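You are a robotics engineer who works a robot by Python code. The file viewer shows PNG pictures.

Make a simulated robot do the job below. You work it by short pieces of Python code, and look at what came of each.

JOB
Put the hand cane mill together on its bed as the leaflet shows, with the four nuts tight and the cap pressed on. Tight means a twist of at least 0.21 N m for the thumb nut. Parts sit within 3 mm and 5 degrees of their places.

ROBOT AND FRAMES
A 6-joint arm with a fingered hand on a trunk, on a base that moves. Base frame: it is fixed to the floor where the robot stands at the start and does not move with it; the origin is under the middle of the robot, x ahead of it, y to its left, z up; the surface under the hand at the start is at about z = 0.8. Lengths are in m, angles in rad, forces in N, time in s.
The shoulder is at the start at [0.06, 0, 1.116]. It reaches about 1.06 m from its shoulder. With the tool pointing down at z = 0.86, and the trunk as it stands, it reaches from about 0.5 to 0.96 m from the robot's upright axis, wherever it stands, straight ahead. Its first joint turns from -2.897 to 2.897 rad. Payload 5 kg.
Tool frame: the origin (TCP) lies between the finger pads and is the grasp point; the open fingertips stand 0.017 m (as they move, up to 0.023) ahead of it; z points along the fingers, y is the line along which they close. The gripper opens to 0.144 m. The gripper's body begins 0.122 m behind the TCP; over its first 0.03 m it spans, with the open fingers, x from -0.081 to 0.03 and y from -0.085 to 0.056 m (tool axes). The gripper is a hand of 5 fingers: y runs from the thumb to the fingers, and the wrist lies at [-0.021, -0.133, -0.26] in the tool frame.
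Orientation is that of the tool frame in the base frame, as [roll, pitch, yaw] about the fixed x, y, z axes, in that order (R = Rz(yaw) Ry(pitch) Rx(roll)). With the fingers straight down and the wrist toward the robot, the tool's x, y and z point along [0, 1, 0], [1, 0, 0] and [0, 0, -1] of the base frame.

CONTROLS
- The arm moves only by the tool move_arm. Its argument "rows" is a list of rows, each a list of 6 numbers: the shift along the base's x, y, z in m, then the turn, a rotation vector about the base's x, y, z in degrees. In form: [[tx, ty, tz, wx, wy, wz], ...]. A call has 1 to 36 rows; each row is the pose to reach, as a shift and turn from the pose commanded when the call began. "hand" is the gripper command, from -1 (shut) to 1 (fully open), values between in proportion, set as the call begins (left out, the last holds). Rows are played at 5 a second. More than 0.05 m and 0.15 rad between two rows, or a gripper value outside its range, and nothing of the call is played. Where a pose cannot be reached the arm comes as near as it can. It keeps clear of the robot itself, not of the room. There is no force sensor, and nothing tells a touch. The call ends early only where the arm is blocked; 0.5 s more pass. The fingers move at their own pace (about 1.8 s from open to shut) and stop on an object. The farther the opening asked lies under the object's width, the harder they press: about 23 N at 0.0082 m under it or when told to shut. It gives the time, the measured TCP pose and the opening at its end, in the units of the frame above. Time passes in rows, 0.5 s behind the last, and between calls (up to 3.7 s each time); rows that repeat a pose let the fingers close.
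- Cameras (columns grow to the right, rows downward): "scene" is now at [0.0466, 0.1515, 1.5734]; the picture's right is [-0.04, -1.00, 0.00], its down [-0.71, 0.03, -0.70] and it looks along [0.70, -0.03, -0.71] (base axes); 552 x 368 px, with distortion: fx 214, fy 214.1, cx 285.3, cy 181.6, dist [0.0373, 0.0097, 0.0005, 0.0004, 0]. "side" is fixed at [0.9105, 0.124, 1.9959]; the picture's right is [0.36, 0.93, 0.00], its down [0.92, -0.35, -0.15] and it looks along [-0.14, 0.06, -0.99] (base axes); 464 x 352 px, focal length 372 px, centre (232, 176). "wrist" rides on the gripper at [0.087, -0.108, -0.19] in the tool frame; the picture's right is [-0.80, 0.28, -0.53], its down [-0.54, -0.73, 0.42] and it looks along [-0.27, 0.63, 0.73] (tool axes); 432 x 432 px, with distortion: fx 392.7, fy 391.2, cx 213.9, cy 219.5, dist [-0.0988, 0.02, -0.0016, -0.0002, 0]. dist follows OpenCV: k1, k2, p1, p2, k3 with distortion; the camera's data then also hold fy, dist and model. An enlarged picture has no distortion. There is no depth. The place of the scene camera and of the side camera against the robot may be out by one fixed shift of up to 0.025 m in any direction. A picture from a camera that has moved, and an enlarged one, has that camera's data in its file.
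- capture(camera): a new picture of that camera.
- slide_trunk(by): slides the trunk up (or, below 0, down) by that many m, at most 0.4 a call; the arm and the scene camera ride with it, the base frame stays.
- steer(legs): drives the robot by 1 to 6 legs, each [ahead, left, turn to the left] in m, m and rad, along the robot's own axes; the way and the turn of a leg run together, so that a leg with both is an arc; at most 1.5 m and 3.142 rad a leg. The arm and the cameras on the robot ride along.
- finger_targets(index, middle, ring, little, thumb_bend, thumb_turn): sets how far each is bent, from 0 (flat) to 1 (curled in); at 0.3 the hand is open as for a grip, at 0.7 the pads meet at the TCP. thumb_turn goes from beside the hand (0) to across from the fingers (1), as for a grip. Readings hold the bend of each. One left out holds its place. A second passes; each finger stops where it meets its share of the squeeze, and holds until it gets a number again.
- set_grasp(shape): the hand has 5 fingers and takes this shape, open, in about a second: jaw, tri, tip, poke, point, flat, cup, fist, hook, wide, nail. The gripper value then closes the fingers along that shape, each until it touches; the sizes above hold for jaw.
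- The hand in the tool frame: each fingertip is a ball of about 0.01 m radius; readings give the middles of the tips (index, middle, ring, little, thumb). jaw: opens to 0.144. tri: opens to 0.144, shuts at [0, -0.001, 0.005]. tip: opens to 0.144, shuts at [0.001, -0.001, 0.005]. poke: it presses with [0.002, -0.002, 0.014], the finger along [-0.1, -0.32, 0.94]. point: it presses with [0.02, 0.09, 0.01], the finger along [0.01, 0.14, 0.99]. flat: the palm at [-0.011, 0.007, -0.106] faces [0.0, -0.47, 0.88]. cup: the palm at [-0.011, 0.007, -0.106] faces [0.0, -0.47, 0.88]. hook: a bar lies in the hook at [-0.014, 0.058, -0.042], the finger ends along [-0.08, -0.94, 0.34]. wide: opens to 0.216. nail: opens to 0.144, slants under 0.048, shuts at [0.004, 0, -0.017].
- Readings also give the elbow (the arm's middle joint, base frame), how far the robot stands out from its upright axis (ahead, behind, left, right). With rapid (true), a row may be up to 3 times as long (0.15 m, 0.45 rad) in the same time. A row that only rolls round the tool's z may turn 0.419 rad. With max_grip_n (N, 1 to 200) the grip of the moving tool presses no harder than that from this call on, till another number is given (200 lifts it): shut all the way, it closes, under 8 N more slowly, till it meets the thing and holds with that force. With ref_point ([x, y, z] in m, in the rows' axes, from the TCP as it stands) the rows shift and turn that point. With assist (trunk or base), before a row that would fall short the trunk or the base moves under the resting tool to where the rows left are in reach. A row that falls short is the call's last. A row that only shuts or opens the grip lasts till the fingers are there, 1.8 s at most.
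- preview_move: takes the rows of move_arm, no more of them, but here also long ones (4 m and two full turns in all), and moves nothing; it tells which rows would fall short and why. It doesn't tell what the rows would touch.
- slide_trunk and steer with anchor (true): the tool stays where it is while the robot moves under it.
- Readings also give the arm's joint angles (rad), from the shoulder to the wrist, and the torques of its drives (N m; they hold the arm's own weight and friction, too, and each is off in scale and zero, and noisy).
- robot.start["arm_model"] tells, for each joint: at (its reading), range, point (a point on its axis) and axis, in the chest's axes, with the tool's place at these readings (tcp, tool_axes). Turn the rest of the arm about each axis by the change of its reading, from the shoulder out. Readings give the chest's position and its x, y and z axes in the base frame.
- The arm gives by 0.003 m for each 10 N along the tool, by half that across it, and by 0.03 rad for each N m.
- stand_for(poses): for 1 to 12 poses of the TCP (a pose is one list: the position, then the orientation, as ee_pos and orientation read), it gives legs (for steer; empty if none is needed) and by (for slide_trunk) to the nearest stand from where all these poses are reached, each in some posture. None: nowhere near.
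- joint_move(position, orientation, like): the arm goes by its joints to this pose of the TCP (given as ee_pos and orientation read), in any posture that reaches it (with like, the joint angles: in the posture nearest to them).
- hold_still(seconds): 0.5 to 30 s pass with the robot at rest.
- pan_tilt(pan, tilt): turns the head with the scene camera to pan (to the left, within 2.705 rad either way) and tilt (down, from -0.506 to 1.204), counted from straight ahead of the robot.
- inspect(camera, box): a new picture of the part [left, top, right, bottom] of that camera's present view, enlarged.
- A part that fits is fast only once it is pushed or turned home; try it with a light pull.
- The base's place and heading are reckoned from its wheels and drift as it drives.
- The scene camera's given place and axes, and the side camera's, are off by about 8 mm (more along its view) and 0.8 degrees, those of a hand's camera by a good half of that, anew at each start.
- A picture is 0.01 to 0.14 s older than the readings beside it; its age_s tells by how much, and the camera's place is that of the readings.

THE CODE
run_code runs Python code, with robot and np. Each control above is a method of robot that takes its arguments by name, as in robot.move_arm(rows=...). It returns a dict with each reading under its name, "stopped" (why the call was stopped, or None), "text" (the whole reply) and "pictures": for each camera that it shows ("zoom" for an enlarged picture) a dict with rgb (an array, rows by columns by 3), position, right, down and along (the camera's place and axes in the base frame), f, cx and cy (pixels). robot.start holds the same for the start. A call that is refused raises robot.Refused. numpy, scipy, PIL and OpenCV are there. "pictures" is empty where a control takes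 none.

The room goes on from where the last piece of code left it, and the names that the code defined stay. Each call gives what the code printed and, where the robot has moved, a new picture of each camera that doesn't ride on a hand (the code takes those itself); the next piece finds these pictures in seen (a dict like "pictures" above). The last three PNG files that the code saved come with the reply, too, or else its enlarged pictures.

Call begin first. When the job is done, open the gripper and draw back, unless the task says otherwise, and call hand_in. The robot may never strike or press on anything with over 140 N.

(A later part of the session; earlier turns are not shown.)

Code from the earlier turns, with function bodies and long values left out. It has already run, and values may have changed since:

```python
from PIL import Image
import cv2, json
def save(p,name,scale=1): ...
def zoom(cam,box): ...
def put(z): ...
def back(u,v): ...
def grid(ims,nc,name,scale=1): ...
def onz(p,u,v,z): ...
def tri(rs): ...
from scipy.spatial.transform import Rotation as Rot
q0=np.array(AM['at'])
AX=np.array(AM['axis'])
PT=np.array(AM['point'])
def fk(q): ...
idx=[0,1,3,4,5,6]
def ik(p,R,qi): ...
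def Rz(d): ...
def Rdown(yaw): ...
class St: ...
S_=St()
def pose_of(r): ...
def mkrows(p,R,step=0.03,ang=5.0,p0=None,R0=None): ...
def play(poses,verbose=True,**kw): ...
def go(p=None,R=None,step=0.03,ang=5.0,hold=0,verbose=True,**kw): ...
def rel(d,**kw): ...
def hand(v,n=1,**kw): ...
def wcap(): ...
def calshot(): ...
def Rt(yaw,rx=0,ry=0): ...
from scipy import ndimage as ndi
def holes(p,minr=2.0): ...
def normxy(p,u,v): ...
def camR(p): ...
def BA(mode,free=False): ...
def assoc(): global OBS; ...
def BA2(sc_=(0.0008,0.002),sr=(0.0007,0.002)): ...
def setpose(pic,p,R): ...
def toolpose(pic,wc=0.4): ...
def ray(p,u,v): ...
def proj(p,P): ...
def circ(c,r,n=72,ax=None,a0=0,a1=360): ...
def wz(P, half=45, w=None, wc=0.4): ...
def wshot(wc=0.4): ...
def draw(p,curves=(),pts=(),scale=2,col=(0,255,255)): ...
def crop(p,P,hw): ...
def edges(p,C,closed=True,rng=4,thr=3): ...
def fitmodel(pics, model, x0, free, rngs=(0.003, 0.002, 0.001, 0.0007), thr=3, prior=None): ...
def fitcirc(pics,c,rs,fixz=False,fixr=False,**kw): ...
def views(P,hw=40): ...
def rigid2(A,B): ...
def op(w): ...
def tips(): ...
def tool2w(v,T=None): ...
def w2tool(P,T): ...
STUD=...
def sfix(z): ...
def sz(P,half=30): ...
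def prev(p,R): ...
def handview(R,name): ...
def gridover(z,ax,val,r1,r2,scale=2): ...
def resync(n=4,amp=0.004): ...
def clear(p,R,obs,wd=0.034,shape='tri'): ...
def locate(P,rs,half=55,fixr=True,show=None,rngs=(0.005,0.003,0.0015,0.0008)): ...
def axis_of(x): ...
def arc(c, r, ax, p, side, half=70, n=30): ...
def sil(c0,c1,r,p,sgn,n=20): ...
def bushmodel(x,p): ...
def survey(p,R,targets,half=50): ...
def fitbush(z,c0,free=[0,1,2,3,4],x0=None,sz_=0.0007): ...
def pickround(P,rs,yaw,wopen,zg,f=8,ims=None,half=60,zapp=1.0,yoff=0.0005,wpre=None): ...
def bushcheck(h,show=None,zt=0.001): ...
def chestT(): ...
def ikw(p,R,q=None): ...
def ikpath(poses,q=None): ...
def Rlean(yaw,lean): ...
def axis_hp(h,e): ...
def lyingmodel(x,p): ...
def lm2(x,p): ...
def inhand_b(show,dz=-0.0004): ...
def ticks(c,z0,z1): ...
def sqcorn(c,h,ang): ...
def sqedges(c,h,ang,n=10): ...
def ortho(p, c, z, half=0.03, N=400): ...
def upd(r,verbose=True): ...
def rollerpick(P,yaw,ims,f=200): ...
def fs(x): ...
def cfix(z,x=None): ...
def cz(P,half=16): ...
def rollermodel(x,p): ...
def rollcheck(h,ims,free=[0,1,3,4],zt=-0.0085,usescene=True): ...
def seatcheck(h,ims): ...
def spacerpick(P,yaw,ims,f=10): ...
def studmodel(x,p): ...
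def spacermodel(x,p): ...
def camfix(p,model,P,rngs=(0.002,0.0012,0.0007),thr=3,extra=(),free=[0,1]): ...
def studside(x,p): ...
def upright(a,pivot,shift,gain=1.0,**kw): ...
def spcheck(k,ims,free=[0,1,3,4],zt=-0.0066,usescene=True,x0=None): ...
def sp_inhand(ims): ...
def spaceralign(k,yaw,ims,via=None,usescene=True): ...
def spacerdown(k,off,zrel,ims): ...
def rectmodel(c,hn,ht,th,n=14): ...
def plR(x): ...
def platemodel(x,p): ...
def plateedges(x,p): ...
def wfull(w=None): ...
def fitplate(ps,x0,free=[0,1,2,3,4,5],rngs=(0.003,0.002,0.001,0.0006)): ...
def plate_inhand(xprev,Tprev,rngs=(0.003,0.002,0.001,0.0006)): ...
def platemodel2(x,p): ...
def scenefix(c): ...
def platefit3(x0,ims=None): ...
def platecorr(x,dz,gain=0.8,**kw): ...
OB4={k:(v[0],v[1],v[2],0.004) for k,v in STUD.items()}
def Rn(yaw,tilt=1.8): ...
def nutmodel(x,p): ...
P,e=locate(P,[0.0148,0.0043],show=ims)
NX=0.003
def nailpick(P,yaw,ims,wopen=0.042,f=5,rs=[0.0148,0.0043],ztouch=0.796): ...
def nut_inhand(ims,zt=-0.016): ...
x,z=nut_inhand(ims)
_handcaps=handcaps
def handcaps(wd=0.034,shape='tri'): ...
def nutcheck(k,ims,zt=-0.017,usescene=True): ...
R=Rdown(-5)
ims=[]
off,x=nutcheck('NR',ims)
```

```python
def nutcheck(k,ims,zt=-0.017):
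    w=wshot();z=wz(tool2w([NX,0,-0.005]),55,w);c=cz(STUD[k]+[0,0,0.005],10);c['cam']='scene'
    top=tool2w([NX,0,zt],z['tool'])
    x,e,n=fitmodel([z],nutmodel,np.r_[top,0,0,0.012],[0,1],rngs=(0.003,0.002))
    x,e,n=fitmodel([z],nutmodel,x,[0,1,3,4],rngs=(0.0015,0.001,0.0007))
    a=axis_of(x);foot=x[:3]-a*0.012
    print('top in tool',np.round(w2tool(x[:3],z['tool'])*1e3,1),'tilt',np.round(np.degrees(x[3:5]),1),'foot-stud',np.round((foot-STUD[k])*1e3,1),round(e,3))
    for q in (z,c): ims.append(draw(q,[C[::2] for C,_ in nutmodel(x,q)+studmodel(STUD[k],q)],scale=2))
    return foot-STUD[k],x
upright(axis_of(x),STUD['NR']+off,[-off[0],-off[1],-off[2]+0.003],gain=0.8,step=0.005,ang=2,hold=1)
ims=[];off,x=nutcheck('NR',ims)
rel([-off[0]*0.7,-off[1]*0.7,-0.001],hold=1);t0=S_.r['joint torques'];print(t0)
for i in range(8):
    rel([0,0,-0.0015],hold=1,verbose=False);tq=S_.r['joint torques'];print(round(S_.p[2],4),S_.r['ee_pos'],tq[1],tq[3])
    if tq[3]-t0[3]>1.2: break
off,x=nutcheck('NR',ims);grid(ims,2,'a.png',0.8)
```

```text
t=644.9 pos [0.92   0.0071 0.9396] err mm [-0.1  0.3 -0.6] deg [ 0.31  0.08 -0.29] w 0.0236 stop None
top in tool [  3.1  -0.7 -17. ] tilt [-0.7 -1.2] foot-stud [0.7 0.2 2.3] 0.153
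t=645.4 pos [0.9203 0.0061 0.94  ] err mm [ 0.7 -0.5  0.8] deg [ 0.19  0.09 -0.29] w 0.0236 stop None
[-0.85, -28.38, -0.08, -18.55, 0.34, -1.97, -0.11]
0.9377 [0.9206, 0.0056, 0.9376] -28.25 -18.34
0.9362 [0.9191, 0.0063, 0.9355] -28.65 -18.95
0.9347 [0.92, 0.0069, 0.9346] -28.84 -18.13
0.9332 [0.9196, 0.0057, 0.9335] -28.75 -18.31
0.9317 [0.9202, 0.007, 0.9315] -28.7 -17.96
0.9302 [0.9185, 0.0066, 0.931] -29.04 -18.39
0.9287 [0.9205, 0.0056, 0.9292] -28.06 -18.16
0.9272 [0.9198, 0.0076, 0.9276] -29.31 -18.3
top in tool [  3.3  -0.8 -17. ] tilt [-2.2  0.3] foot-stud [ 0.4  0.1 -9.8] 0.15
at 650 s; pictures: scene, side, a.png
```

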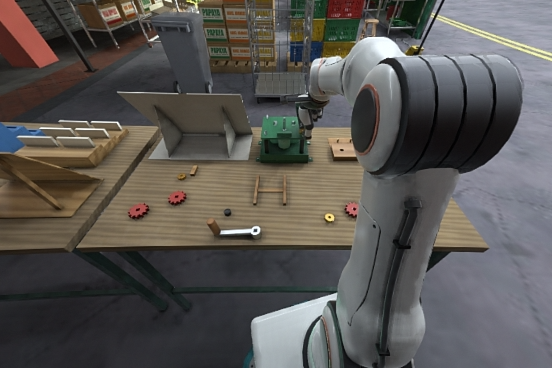

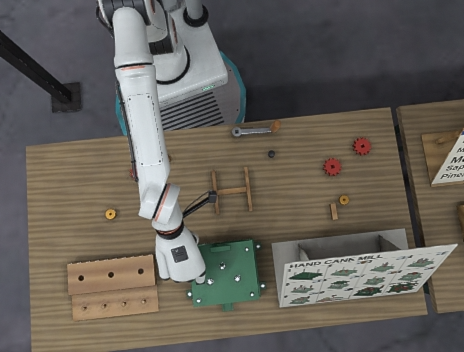

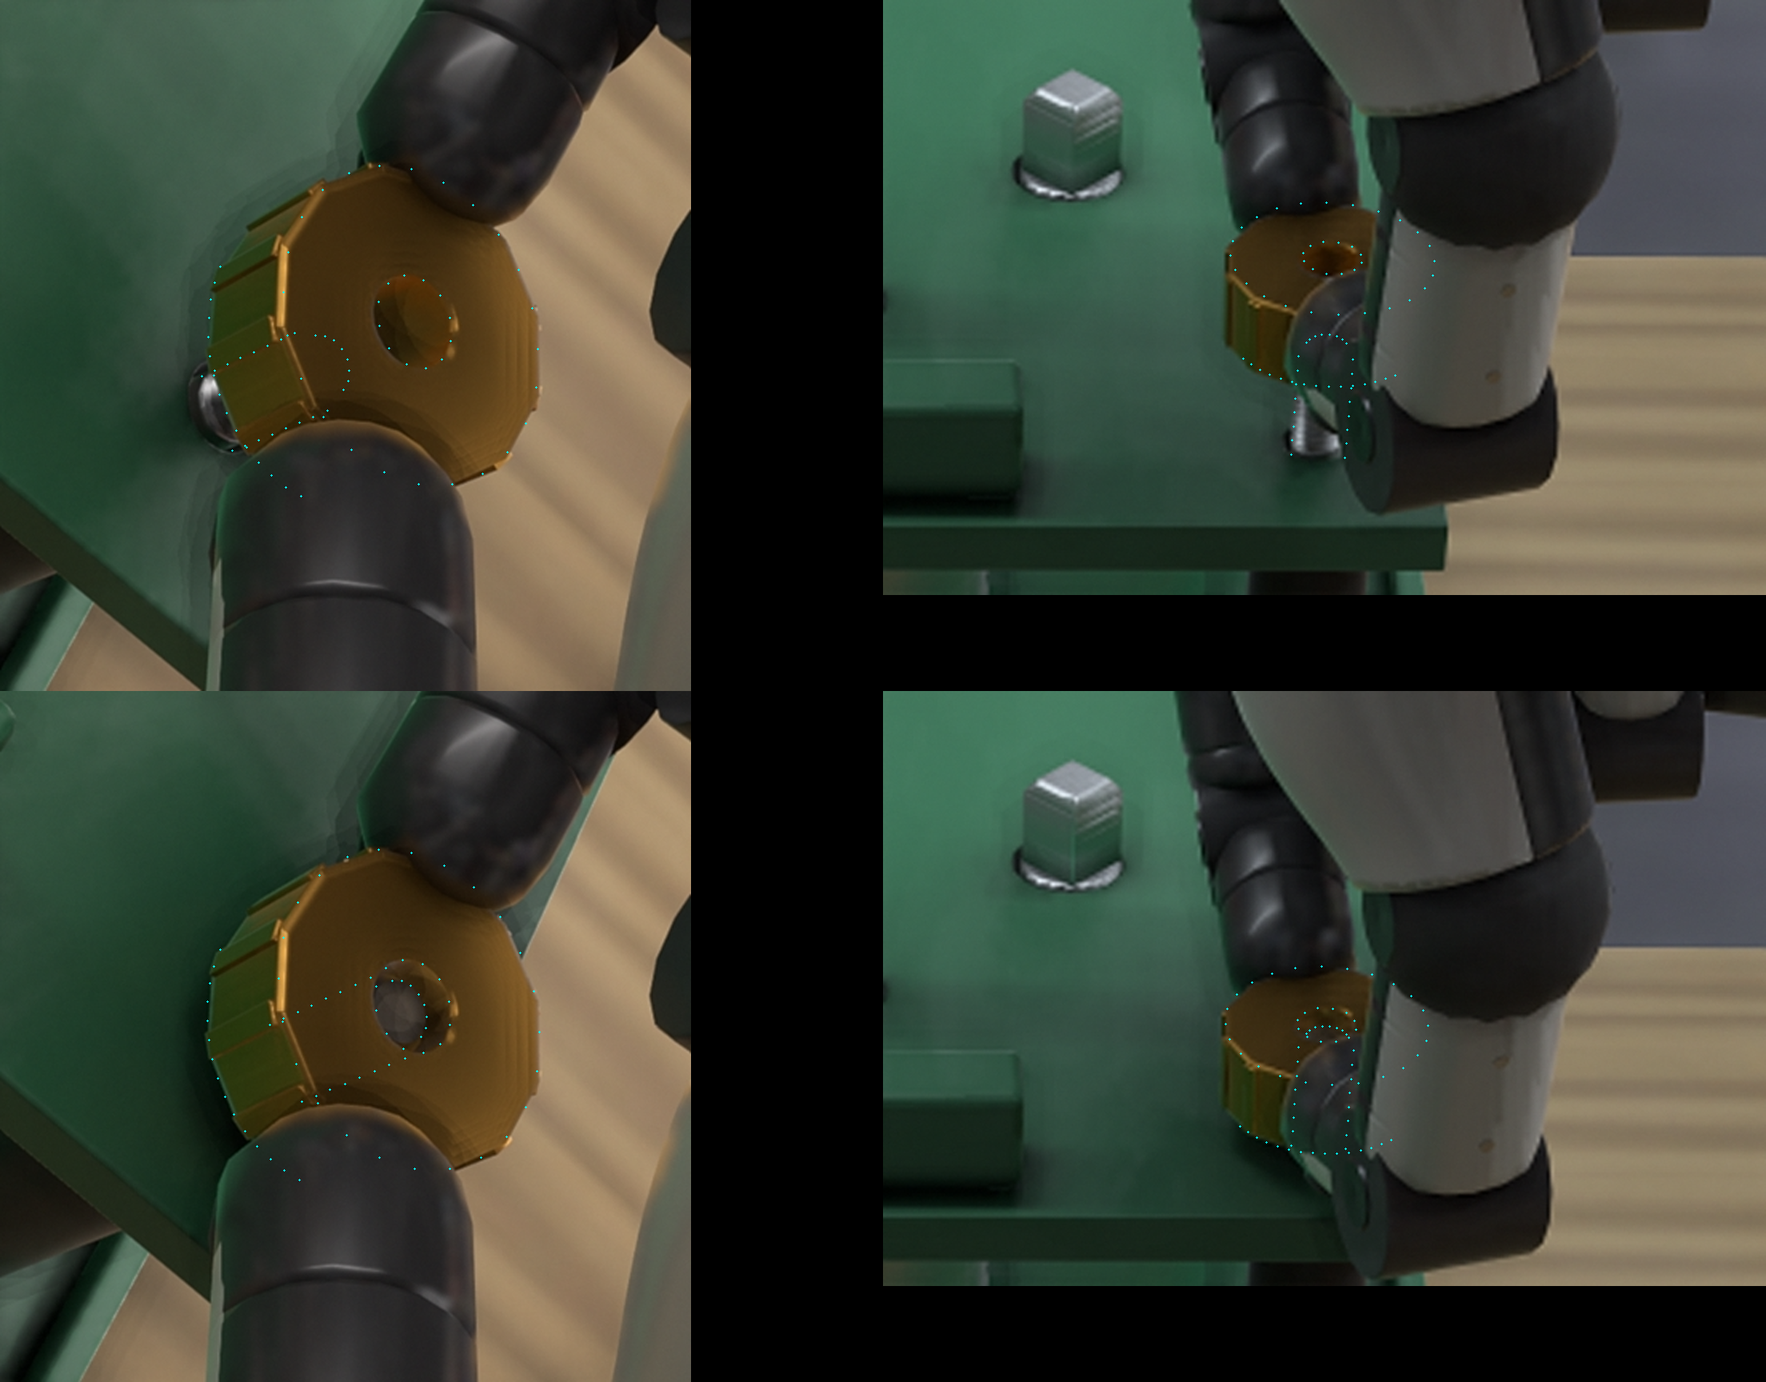

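```python
for i in range(8):
    rel([0,0,-0.001],hold=1,verbose=False);tq=S_.r['joint torques'];print(round(S_.p[2],4),S_.r['ee_pos'],tq[1],tq[3])
    if tq[3]-t0[3]>1.2: break
ims=[];off,x=nutcheck('NR',ims);grid(ims,2,'a.png',0.8)
```

```text
0.9262 [0.9203, 0.0062, 0.9259] -29.2 -18.62
0.9252 [0.9206, 0.0062, 0.9256] -27.68 -17.87
0.9242 [0.92, 0.0067, 0.9252] -27.33 -16.89
top in tool [  3.3  -0.7 -17. ] tilt [ 0.9 -2.9] foot-stud [  0.2   0.5 -12.5] 0.17
at 651 s; pictures: scene, side, a.png
```

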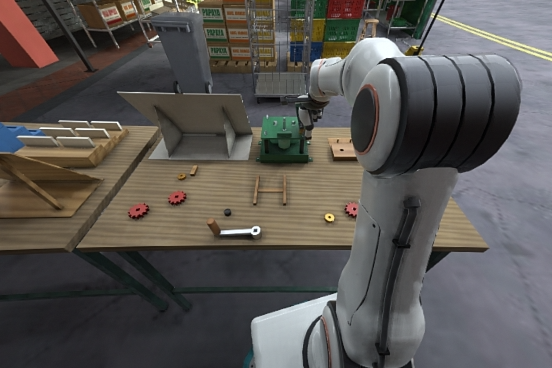

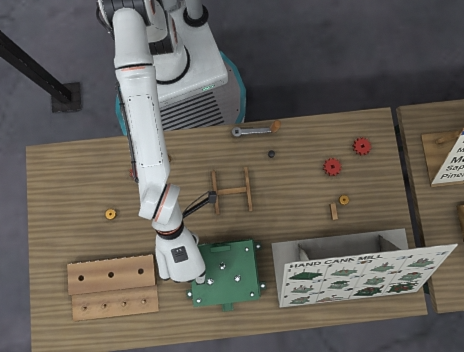

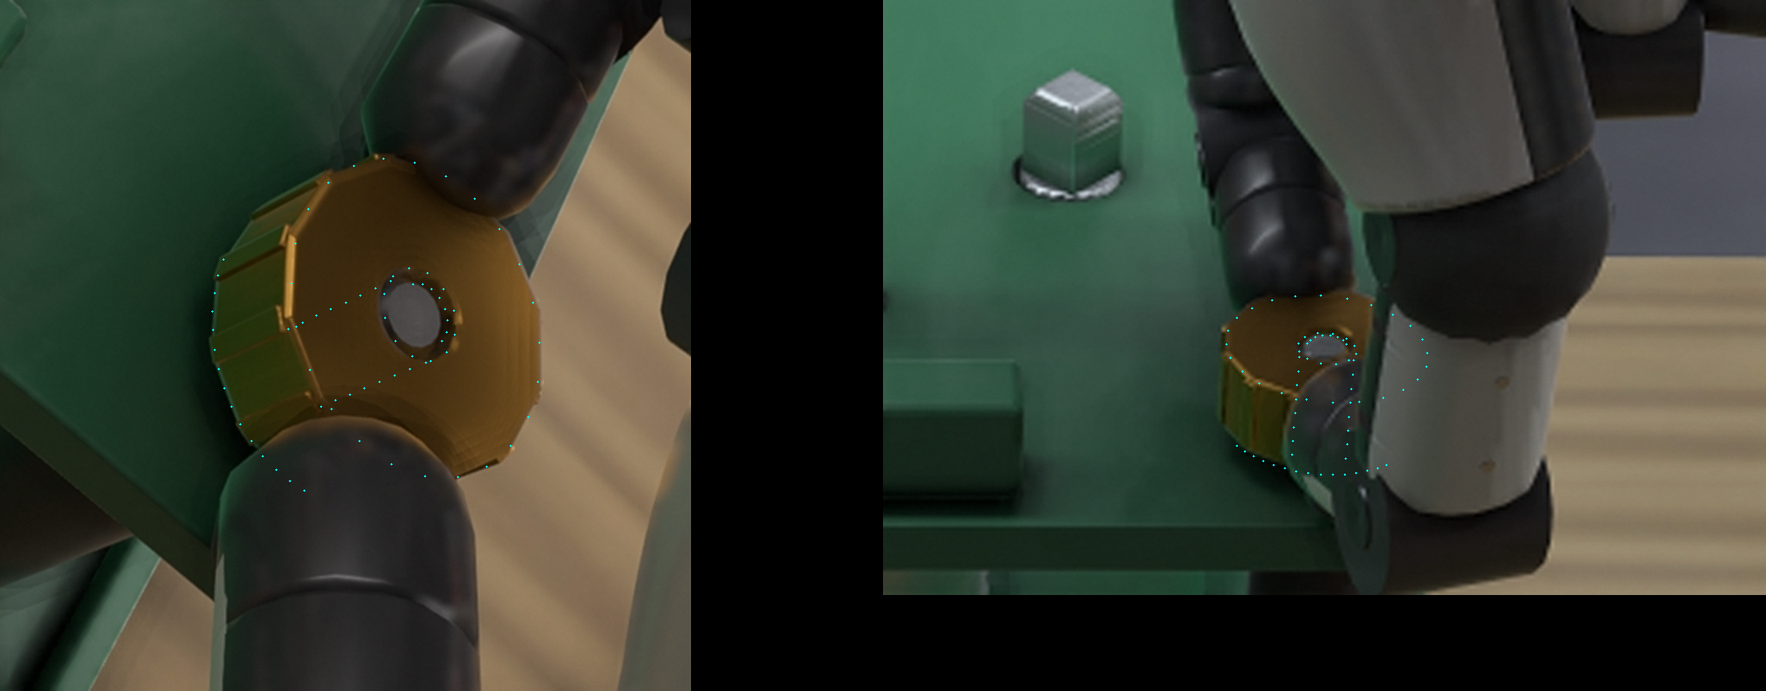

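```python
def turn(axis,deg,dz=0.0,stepdeg=5,hold=1,verbose=False,**kw):
    n=int(np.ceil(abs(deg)/stepdeg));p0,R0=S_.p.copy(),S_.R.copy();ax=np.r_[axis[:2],p0[2]];ps=[]
    for i in range(1,n+1):
        Q=Rz(deg*i/n);ps.append((ax+Q@(p0-ax)+[0,0,dz*i/n],Q@R0))
    return play(ps+[ps[-1]]*hold,verbose,**kw)
def yawnow(): 
    v=S_.R[:,1];return np.degrees(np.arctan2(v[1],v[0]))
ims=[wz(tool2w([NX,0,-0.012]),45)]
for i in range(2):
    turn(STUD['NR'],-25,dz=-0.0002);print(round(yawnow(),1),S_.r['ee_pos'],S_.r['joint torques'],S_.r['width'])
    ims.append(wz(tool2w([NX,0,-0.012]),45))
grid(ims,3,'a.png',1.4)
```

```text
-30.0 [0.918, 0.0071, 0.9249] [-1.15, -26.7, -0.19, -16.69, -0.77, -1.3, -0.14] 0.0237
-55.0 [0.9161, 0.0077, 0.9242] [-2.47, -29.44, -0.08, -15.92, -1.41, -0.96, -0.11] 0.0237
at 654 s; pictures: scene, side, a.png
```

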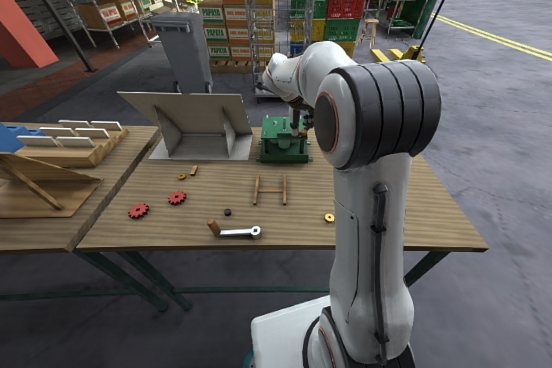

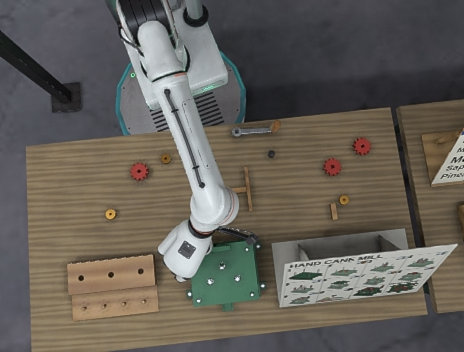

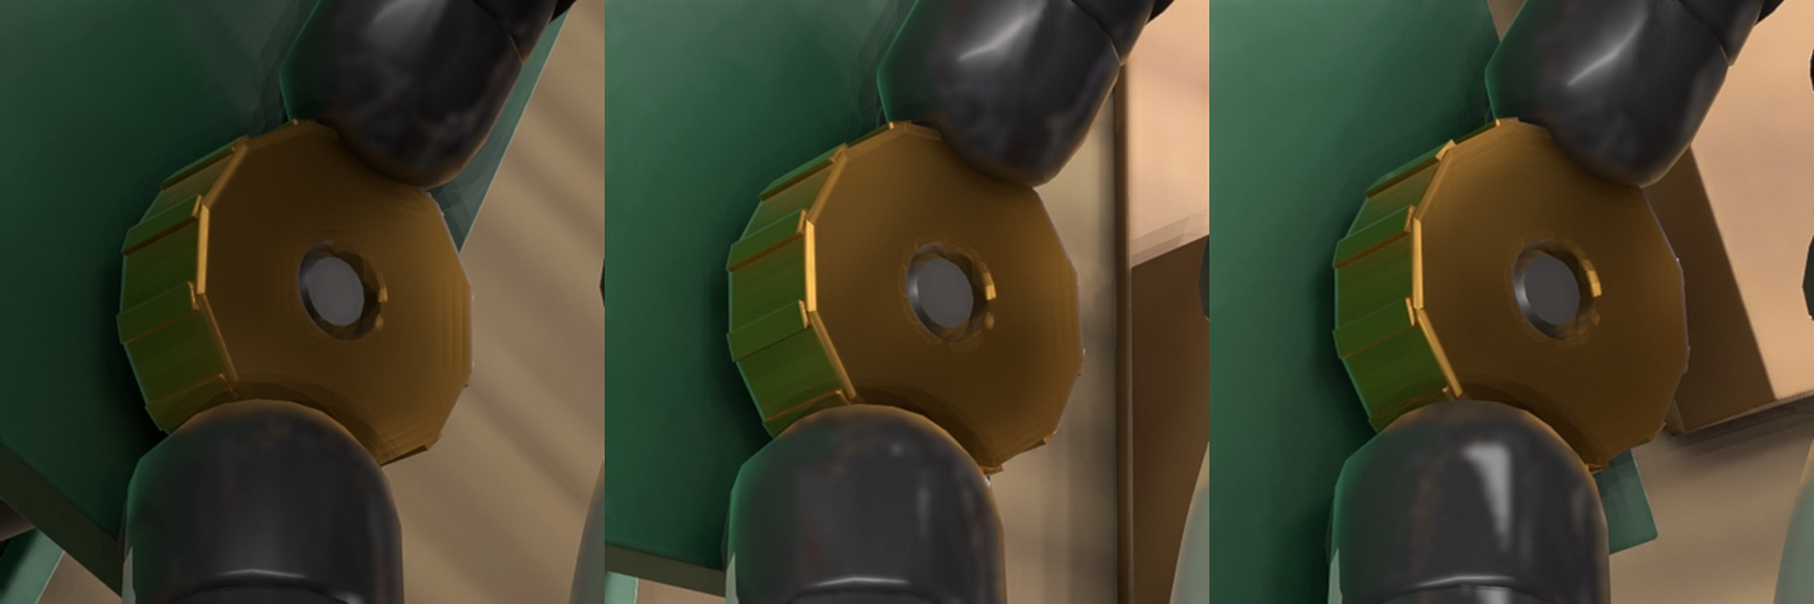

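```python
def poly12(c,ang,R=0.0151):
    a=np.radians(ang+30*np.arange(13));V=c+R*np.c_[np.cos(a),np.sin(a),0*a]
    return V
def nutphase(k,ztop=None,show=None):
    w=wshot();c=STUD[k]*[1,1,0]+[0,0,0.940 if ztop is None else ztop];z=wz(c,42,w)
    x,e,n=fitmodel([z],nutmodel,np.r_[c,0,0,0.012],[0,1],rngs=(0.003,0.002,0.001))
    im=cv2.GaussianBlur(np.asarray(z['rgb']).astype(np.float32),(0,0),1.2);gx=cv2.Sobel(im,cv2.CV_32F,1,0);gy=cv2.Sobel(im,cv2.CV_32F,0,1);gm=np.sqrt((gx**2+gy**2).sum(2))
    v=z['position']-c;vd=np.degrees(np.arctan2(v[1],v[0]));best=[]
    hy=yawnow()
    for ang in np.arange(0,30,0.5):
        V=poly12(x[:3],ang)[:12];pts=[]
        for i,Pv in enumerate(V):
            d=(ang+30*i-vd+180)%360-180;dh=(ang+30*i-hy+180)%360-180
            if abs(d)<75 and 35<dh<145: pts+=list(np.linspace(Pv-[0,0,0.002],Pv-[0,0,0.010],12))
        U=proj(z,np.array(pts));best.append(ndi.map_coordinates(gm,[U[:,1],U[:,0]],order=1).mean())
    best=ndi.gaussian_filter1d(np.array(best),3,mode='wrap');ang=0.5*best.argmax()
    if show is not None:
        V=poly12(x[:3],ang);show.append(draw(z,[V,V-[0,0,0.012]],scale=1))
    return ang,best.max()/np.median(best)
def jac(q):
    c,A=chestT();T=np.eye(4);J=[]
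    for i in range(7):
        if i==2: continue
        a=AX[i]/np.linalg.norm(AX[i]);J.append((A@T[:3,:3]@a,c+A@(T[:3,:3]@PT[i]+T[:3,3])))
        R=cv2.Rodrigues(a*(q[i]-q0[i]))[0];M=np.eye(4);M[:3,:3]=R;M[:3,3]=PT[i]-R@PT[i];T=T@M
    return J
def wrench(dtau,P):
    J=jac(np.array(S_.r['joint angles']));M=np.array([np.r_[np.cross(a,P-o),a] for a,o in J])
    sg=np.array([0.5,0.5,0.3,0.1,0.08,0.05]);pr=np.array([10,10,10,0.15,0.15,1.0])
    Aa=np.vstack([M/sg[:,None],np.diag(1/pr)]);b=np.r_[np.array(dtau)[idx]/sg,np.zeros(6)]
    return np.linalg.lstsq(Aa,b,rcond=None)[0]
def tauavg(n=4):
    T=[S_.r['joint torques']]
    for i in range(n-1): T.append(robot.hold_still(seconds=0.5)['joint torques'])
    return np.mean(T,0)
def gripat(k,yaw,zg): return np.r_[STUD[k][:2],zg]-Rdown(yaw)@[NX,-0.0005,0],Rdown(yaw)
def stroke(k,y0,y1,zg,f=20,ims=None,sub=25,measure=False):
    # hand is open and about the nut
    rel([0,0,0.002],verbose=False)
    turn(STUD[k],y0-yawnow(),stepdeg=8,hold=0)
    go(*gripat(k,y0,zg),hold=1,verbose=False)
    a0,q_=nutphase(k,show=ims);log=[a0]
    hand(-1,n=2,max_grip_n=f,verbose=False);wd=S_.r['width']
    n=int(np.ceil(abs(y1-y0)/sub));tot=0;prev=nutphase(k)[0];pre=(prev-a0+15)%30-15;tot+=pre
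    for i in range(n):
        d=(y1-y0)/n;turn(STUD[k],d,dz=-0.0001,stepdeg=4)
        a,q_=nutphase(k,show=ims if i==n-1 else None);da=(a-prev-d+5)%30-5+d;prev=a;tot+=da;log.append(round(da,1))
    t1=tauavg(4 if measure else 2);e1=Rot.from_matrix(pose_of(S_.r)[1]@S_.R.T).as_rotvec(degrees=True)[2]
    hand(op(0.04),n=2,verbose=False)
    t0=tauavg(4 if measure else 2);a,q_=nutphase(k);back=(a-prev+15)%30-15
    W=wrench(t1-t0,STUD[k])
    print(k,'w',wd,'close',pre,'steps',log[1:],'spring',back,'total %.0f'%(tot+back),'F',np.round(W[:3],1),'T',np.round(W[3:],2),'lag %.1f'%e1,'z',S_.r['ee_pos'][2])
    return tot+back,W[5]
hand(op(0.04),n=2,verbose=False)
ims=[]
for i in range(2): stroke('NR',12,-60,0.9235,f=15,ims=ims,sub=18)
grid(ims,4,'a.png',1.1)
```

```text
NR w 0.0238 close 0.0 steps [np.float64(-17.0), np.float64(-17.5), np.float64(-16.5), np.float64(-18.0)] spring -0.5 total -70 F [1.5 2.4 0.2] T [ 0.02  0.02 -0.03] lag -0.4 z 0.9236
NR w 0.0224 close -0.5 steps [np.float64(-16.0), np.float64(-17.5), np.float64(-18.0), np.float64(-19.0)] spring 0.5 total -70 F [1.9 4.  3.8] T [-0.04  0.08 -0.09] lag -0.1 z 0.9234
at 685 s; pictures: scene, side, a.png
```

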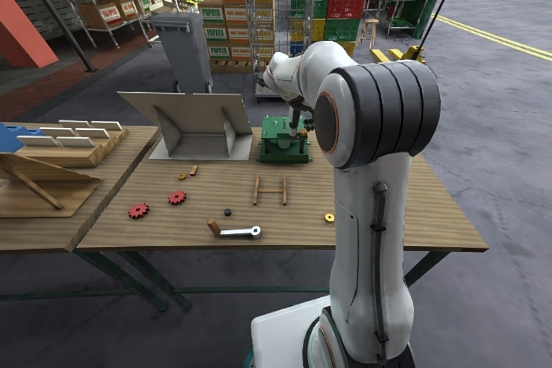

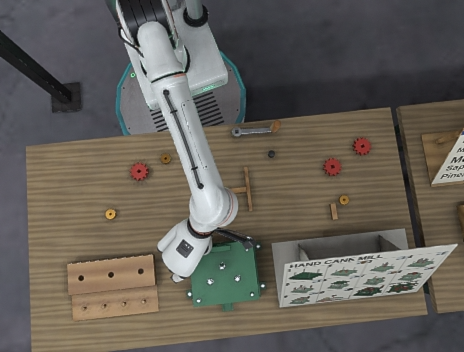

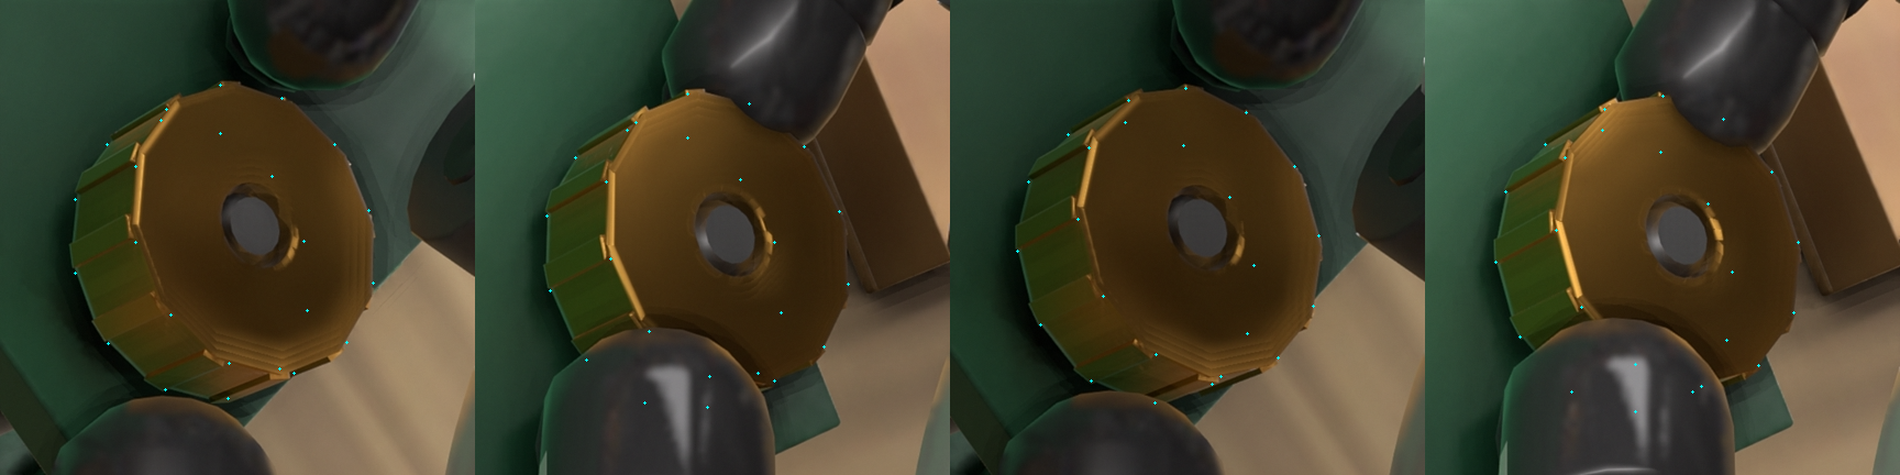

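```python
def nutheight(k,show=None,z0=0.941):
    w=wshot();c=STUD[k];z=wz(c,30,w)
    best=None
    for dz in (0.0,-0.002,-0.004):
        def m(x,p): return [(circ(x[:3],0.003,30),True)]
        xs,e,n=fitmodel([z],m,c,[0,1],rngs=(0.0015,0.001,0.0005),thr=4)
        x,e2,n2=fitmodel([z],lambda x,p:[(circ(x[:3],0.0149,72),True)],np.r_[xs[:2],c[2]+dz],[2],rngs=(0.0015,0.001,0.0008),thr=4)
        if best is None or e2<best[1]: best=(x,e2)
    x=best[0]
    if show is not None: show.append(draw(z,[circ(xs,0.003,16),circ(x,0.0149,36)],scale=1))
    return round((x[2]-c[2])*1e3,2)
ims=[];print('nut top - stud top',nutheight('NR',ims))
for i in range(3):
    stroke('NR',12,-60,0.9233,f=15,sub=18);print('nut top - stud top',nutheight('NR',ims))
grid(ims,4,'a.png',1.1)
```

```text
nut top - stud top 0.01
NR w 0.0234 close -0.5 steps [np.float64(-21.0), np.float64(-19.0), np.float64(-17.5), np.float64(-18.0)] spring -0.5 total -76 F [1.2 1.2 0.6] T [0.07 0.03 0.  ] lag -0.1 z 0.9237
nut top - stud top -0.22
NR w 0.0228 close 2.0 steps [np.float64(-10.5), np.float64(-16.5), np.float64(-18.5), np.float64(-18.0)] spring -0.5 total -62 F [2.6 2.7 0.6] T [-0.01  0.06 -0.1 ] lag 0.0 z 0.9231
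nut top - stud top -0.4
NR w 0.0218 close -14.5 steps [np.float64(-3.0), np.float64(-18.0), np.float64(-18.5), np.float64(-17.5)] spring 0.0 total -72 F [ 1.1  1.9 -0.2] T [ 0.04  0.02 -0.04] lag 0.0 z 0.9239
nut top - stud top -0.86
at 725 s; pictures: scene, side, a.png
```

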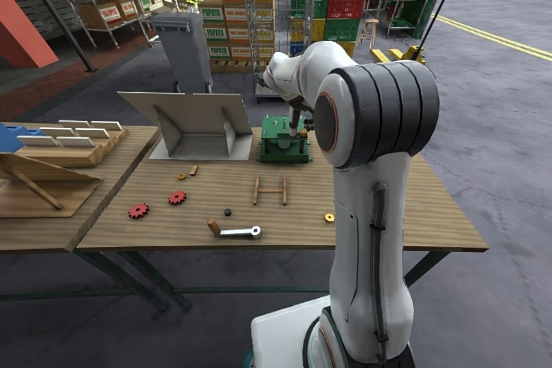

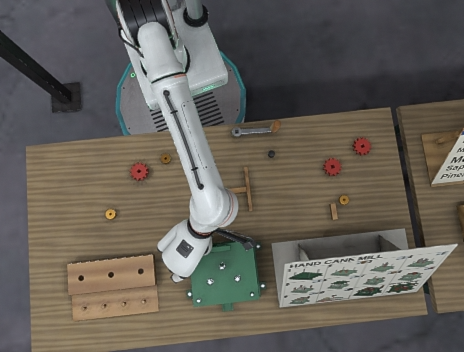

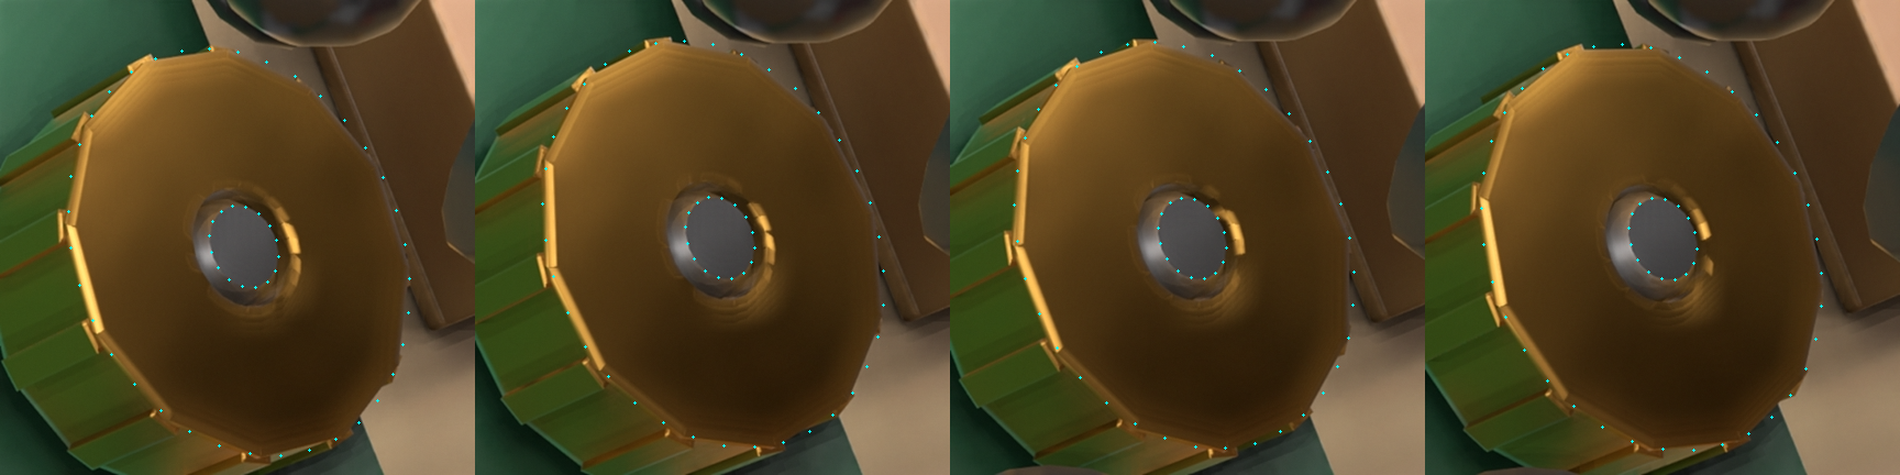

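```python
def runstrokes(k,y0,y1,n,zg=0.9225,f=15,sub=18):
    for i in range(n):
        tot,T=stroke(k,y0,y1,zg,f=f,sub=sub);h=nutheight(k);print('     height',h)
        if abs(T)>0.2 or tot>0.55*(y1-y0): break
runstrokes('NR',12,-60,14)
ims=[];nutheight('NR',ims);ims.append(cz(STUD['NR'],10));grid(ims,2,'a.png',1.3)
```

```text
NR w 0.0232 close 0.5 steps [np.float64(-12.5), np.float64(-17.5), np.float64(-18.0), np.float64(3.0)] spring -1.0 total -46 F [ 1.9  2.7 -0. ] T [ 0.03 -0.02 -0.  ] lag -0.1 z 0.9219
     height -0.93
NR w 0.0211 close 0.0 steps [np.float64(-18.0), np.float64(-17.0), np.float64(-16.0), np.float64(-19.5)] spring -2.0 total -72 F [ 1.9  2.4 -0.2] T [-0.03  0.03 -0.09] lag -0.1 z 0.9213
     height -1.23
NR w 0.0233 close -1.0 steps [np.float64(-17.0), np.float64(-18.0), np.float64(-17.5), np.float64(-18.0)] spring -1.0 total -72 F [2.  1.7 0.4] T [ 0.    0.07 -0.07] lag -0.1 z 0.922
     height -1.46
NR w 0.0219 close 0.5 steps [np.float64(-2.5), np.float64(-18.5), np.float64(-16.5), np.float64(-19.0)] spring 1.0 total -55 F [3.  3.3 1.5] T [-0.   -0.01 -0.1 ] lag -0.4 z 0.9204
     height -1.84
NR w 0.0233 close -0.5 steps [np.float64(-10.0), np.float64(-17.5), np.float64(-18.0), np.float64(-20.5)] spring -7.0 total -74 F [2.1 4.1 0.3] T [-0.04  0.06 -0.04] lag -0.1 z 0.9222
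     height -2.25
NR w 0.0222 close 0.0 steps [np.float64(-13.5), np.float64(-19.0), np.float64(-22.0), np.float64(-17.5)] spring 0.5 total -72 F [6.  3.1 1.1] T [ 0.02  0.01 -0.07] lag -0.1 z 0.9219
     height -2.29
NR w 0.0225 close 0.0 steps [np.float64(-16.5), np.float64(-19.0), np.float64(-15.5), np.float64(-21.0)] spring 1.5 total -70 F [1.8 4.6 0.2] T [-0.04  0.06 -0.06] lag 0.1 z 0.9229
     height -2.54
NR w 0.0217 close 0.5 steps [np.float64(-17.5), np.float64(-17.5), np.float64(-18.5), np.float64(-17.5)] spring -1.5 total -72 F [4.7 4.1 0.3] T [-0.06  0.05 -0.13] lag -0.1 z 0.9221
     height -2.73
NR w 0.0223 close 2.5 steps [np.float64(4.0), np.float64(-17.5), np.float64(-17.5), np.float64(-17.0)] spring -1.5 total -47 F [1.2 4.3 2. ] T [-0.06  0.06 -0.08] lag -0.1 z 0.924
     height -3.13
NR w 0.0223 close -1.0 steps [np.float64(-17.0), np.float64(-20.0), np.float64(-15.5), np.float64(-20.5)] spring 0.0 total -74 F [ 2.9  4.4 -1.4] T [-0.04  0.07 -0.1 ] lag -0.1 z 0.9213
     height -3.31
NR w 0.0228 close 2.0 steps [np.float64(-21.5), np.float64(-16.5), np.float64(-16.5), np.float64(-14.5)] spring -5.5 total -72 F [ 4.9  1.8 -2.2] T [-0.    0.   -0.06] lag -0.2 z 0.9221
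     height -3.62
NR w 0.0217 close 14.0 steps [np.float64(-17.0), np.float64(-19.5), np.float64(-17.5), np.float64(-20.0)] spring -0.5 total -60 F [ 4.8  3.9 -1.1] T [ 0.02  0.   -0.07] lag -0.1 z 0.9224
     height -3.71
NR w 0.0229 close 2.0 steps [np.float64(-21.5), np.float64(-17.5), np.float64(-21.5), np.float64(-18.0)] spring -0.5 total -77 F [ 1.8  4.6 -0.1] T [ 0.    0.03 -0.03] lag -0.3 z 0.9226
     height -4.0
NR w 0.0225 close 4.0 steps [np.float64(-22.0), np.float64(-18.0), np.float64(-19.5), np.float64(-18.5)] spring -1.0 total -75 F [ 3.8  5.  -1.1] T [ 0.    0.1  -0.13] lag -0.1 z 0.9222
     height -4.18
at 920 s; pictures: scene, side, a.png
```

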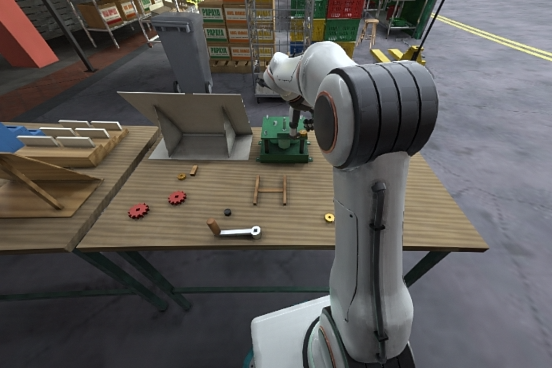

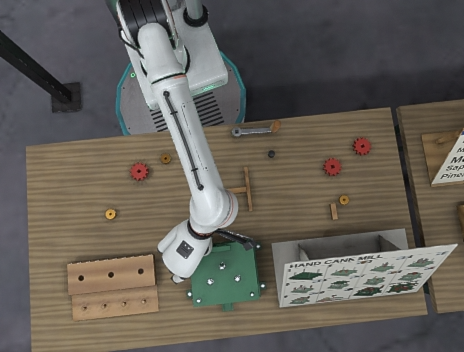

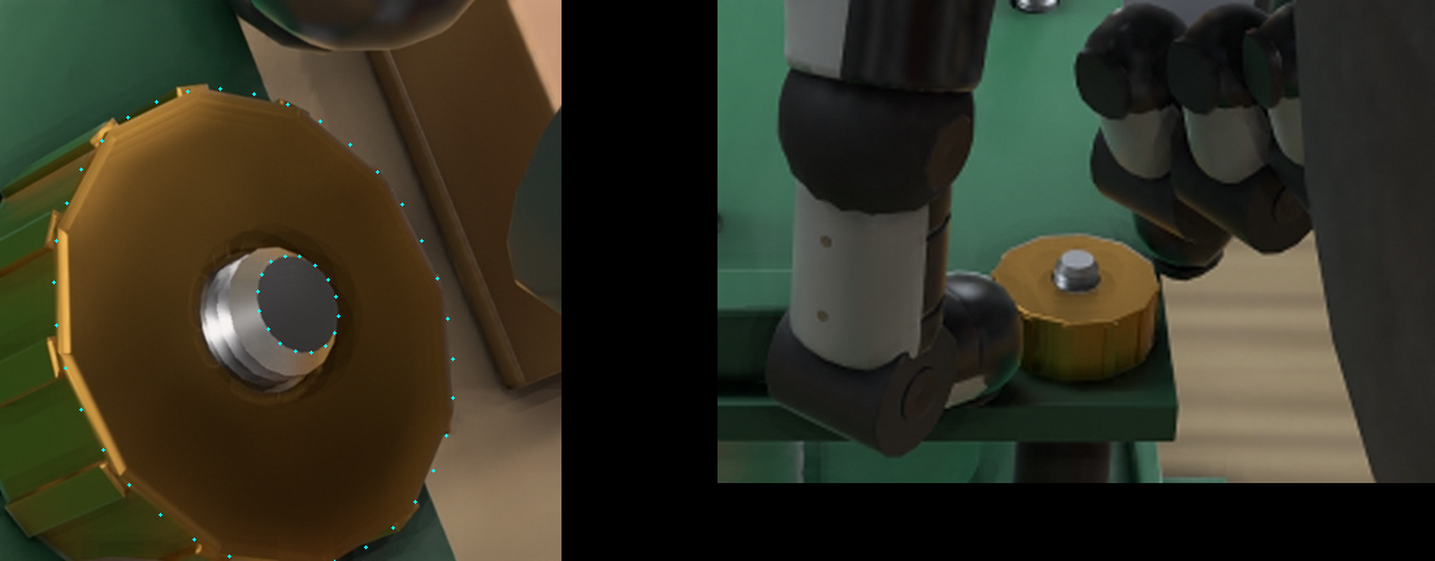

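```python
import inspect as _i
runstrokes('NR',12,-60,3)
ims=[];print(nutheight('NR',show=ims));nutphase('NR',show=ims);grid(ims,2,'a.png',1)
```

```text
NR w 0.0212 close 0.0 steps [np.float64(6.5), np.float64(-18.5), np.float64(-18.0), np.float64(-16.5)] spring -0.5 total -47 F [ 5.7  3.3 -2.1] T [ 0.01  0.02 -0.07] lag -0.3 z 0.9218
     height -2.96
NR w 0.0226 close 3.5 steps [np.float64(-15.0), np.float64(-3.5), np.float64(-8.0), np.float64(-16.5)] spring -1.5 total -41 F [ 4.8  3.4 -2.3] T [-0.    0.06 -0.2 ] lag 0.4 z 0.9223
     height -3.03
-3.07
at 946 s; pictures: scene, side, a.png
```

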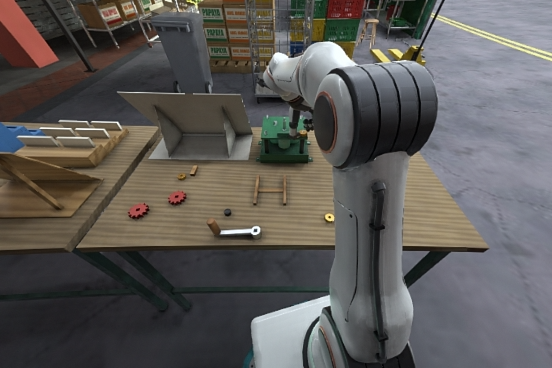

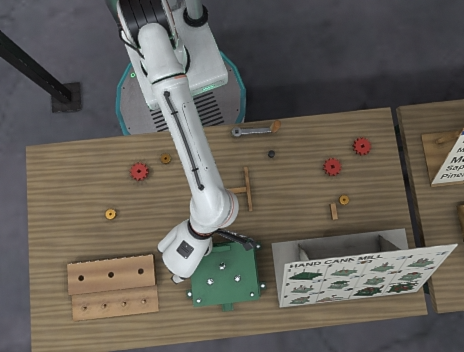

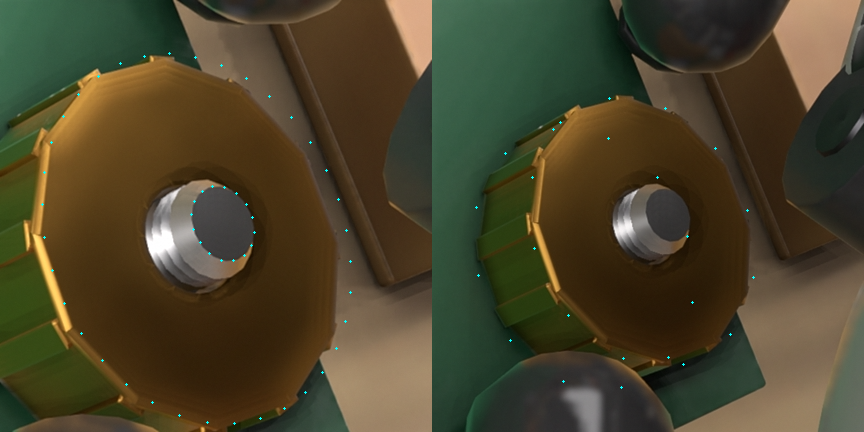

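```python
k='NR';ims=[]
rel([0,0,0.002],verbose=False)
turn(STUD[k],0-yawnow(),stepdeg=8,hold=0)
go(*gripat(k,0,0.9220),hold=1,verbose=False)
t0=tauavg(4)
print('phase',nutphase(k,show=ims))
hand(-1,n=3,max_grip_n=200,verbose=False);print(S_.r['width'],tips()[[0,2]])
t1=tauavg(3);print(np.round(wrench(t1-t0,STUD[k]),2))
print('phase',nutphase(k,show=ims))
for i in range(5):
    turn(STUD[k],-6,dz=0,stepdeg=3)
    t1=tauavg(3);e1=Rot.from_matrix(pose_of(S_.r)[1]@S_.R.T).as_rotvec(degrees=True)
    print(yawnow(),np.round(wrench(t1-t0,STUD[k]),2),'lag',np.round(e1,2),'phase',nutphase(k,show=ims),S_.r['width'],S_.r['fingertips'][0],S_.r['fingertips'][4])
grid(ims,4,'a.png',1)
```

```text
phase (np.float64(3.5), np.float32(1.6413659))
0.0198 [[ 0.0042  0.019  -0.0144]
 [ 0.0019 -0.0242 -0.018 ]]
[ 0.27 -0.59 -1.12 -0.01  0.03 -0.03]
phase (np.float64(3.0), np.float32(1.6694821))
-6.000000000000003 [ 1.76 -3.06 -1.44 -0.14  0.03 -0.3 ] lag [0.35 0.06 0.4 ] phase (np.float64(1.0), np.float32(1.9272908)) 0.02 [0.0042, 0.019, -0.0144] [0.0013, -0.0246, -0.0173]
-12.000000000000002 [ 2.15 -0.85 -1.58 -0.21  0.02 -0.39] lag [-0.12  0.    0.15] phase (np.float64(24.5), np.float32(1.7041541)) 0.02 [0.0042, 0.019, -0.0144] [0.0013, -0.0246, -0.0173]
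-18.000000000000004 [ 2.41 -1.46 -3.96 -0.32  0.08 -0.48] lag [ 0.23 -0.23  0.25] phase (np.float64(18.5), np.float32(1.5427324)) 0.0202 [0.0042, 0.019, -0.0144] [-0.0002, -0.0245, -0.0186]
-24.000000000000004 [ 3.13 -1.4  -4.17 -0.43  0.08 -0.63] lag [ 0.23 -0.33  0.52] phase (np.float64(13.0), np.float32(1.6964552)) 0.0203 [0.0041, 0.0189, -0.016] [0.0008, -0.0249, -0.0176]
-30.00000000000001 [ 3.04 -1.53 -4.65 -0.48  0.04 -0.66] lag [ 0.23 -0.17  0.33] phase (np.float64(8.5), np.float32(1.911374)) 0.0204 [0.0041, 0.0189, -0.016] [0.0008, -0.0249, -0.0176]
at 963 s; pictures: scene, side, a.png
```

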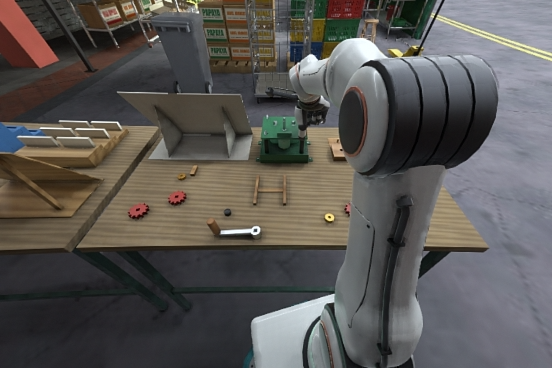

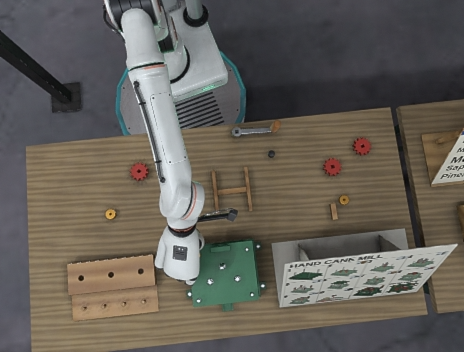

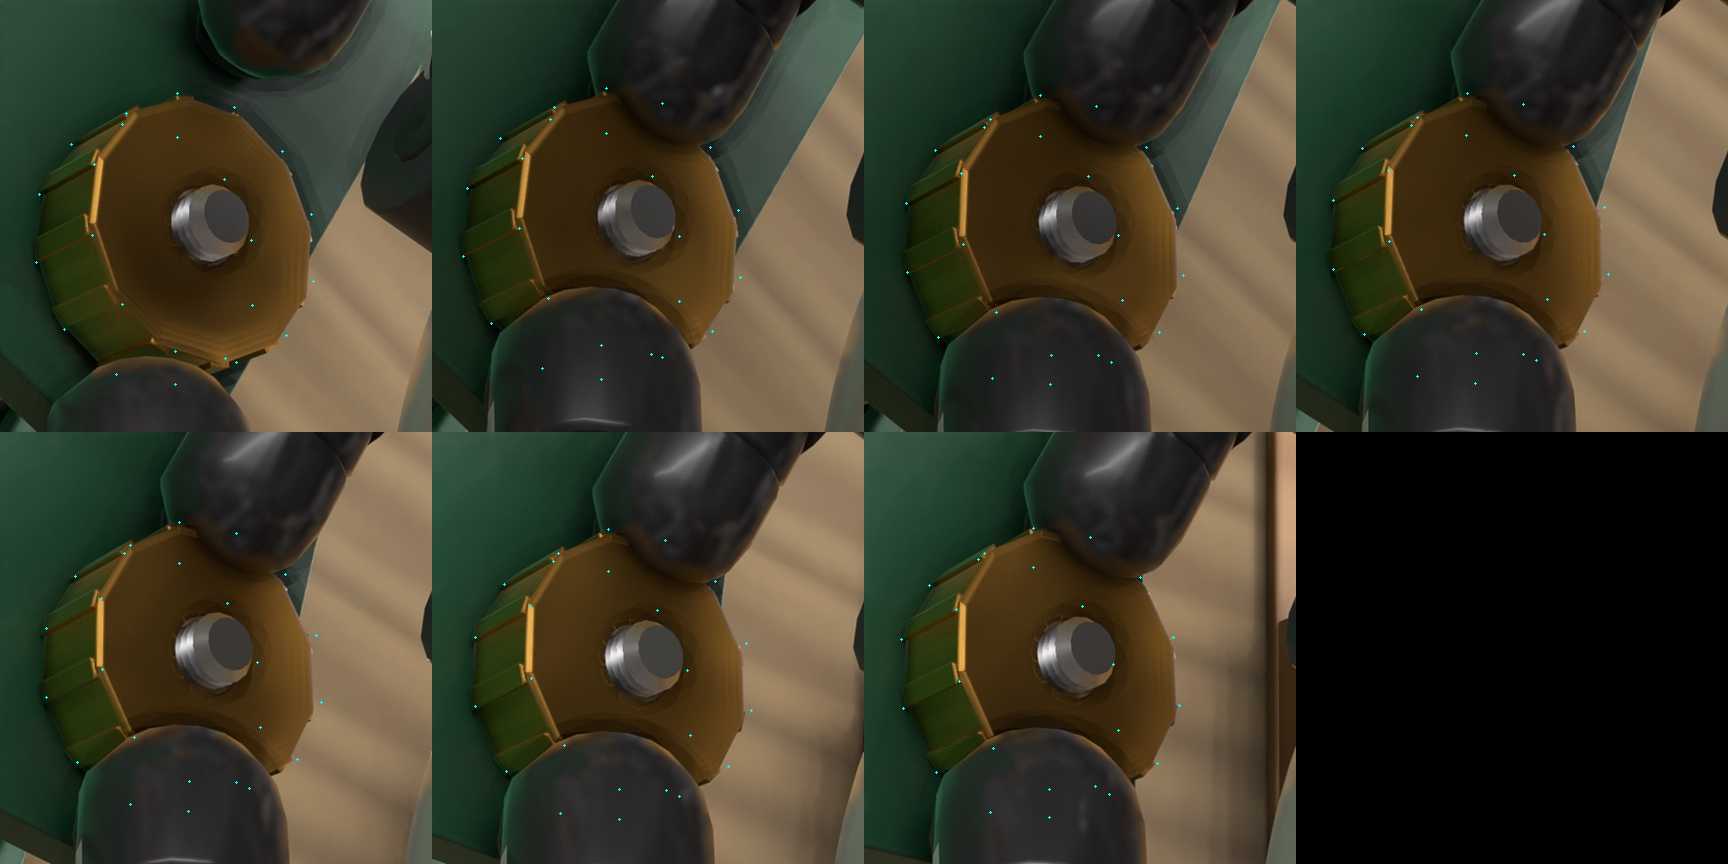

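```python
t1=tauavg(8);a1=nutphase(k)
hand(op(0.04),n=3,verbose=False)
t0=tauavg(8);a0=nutphase(k)
print(np.round(t1-t0,3),np.round(wrench(t1-t0,STUD[k]),2),a1,a0)
ims=[];print(nutheight('NR',show=ims));ims.append(cz(STUD[k],12));grid(ims,2,'a.png',2)
```

```text
[-1.614  2.084 -0.119  1.543  0.775  0.34   0.376] [ 1.35  2.89 -3.43  0.01 -0.02 -0.36] (np.float64(6.0), np.float32(1.4436313)) (np.float64(7.5), np.float32(1.9669627))
-3.01
at 973 s; pictures: scene, side
```

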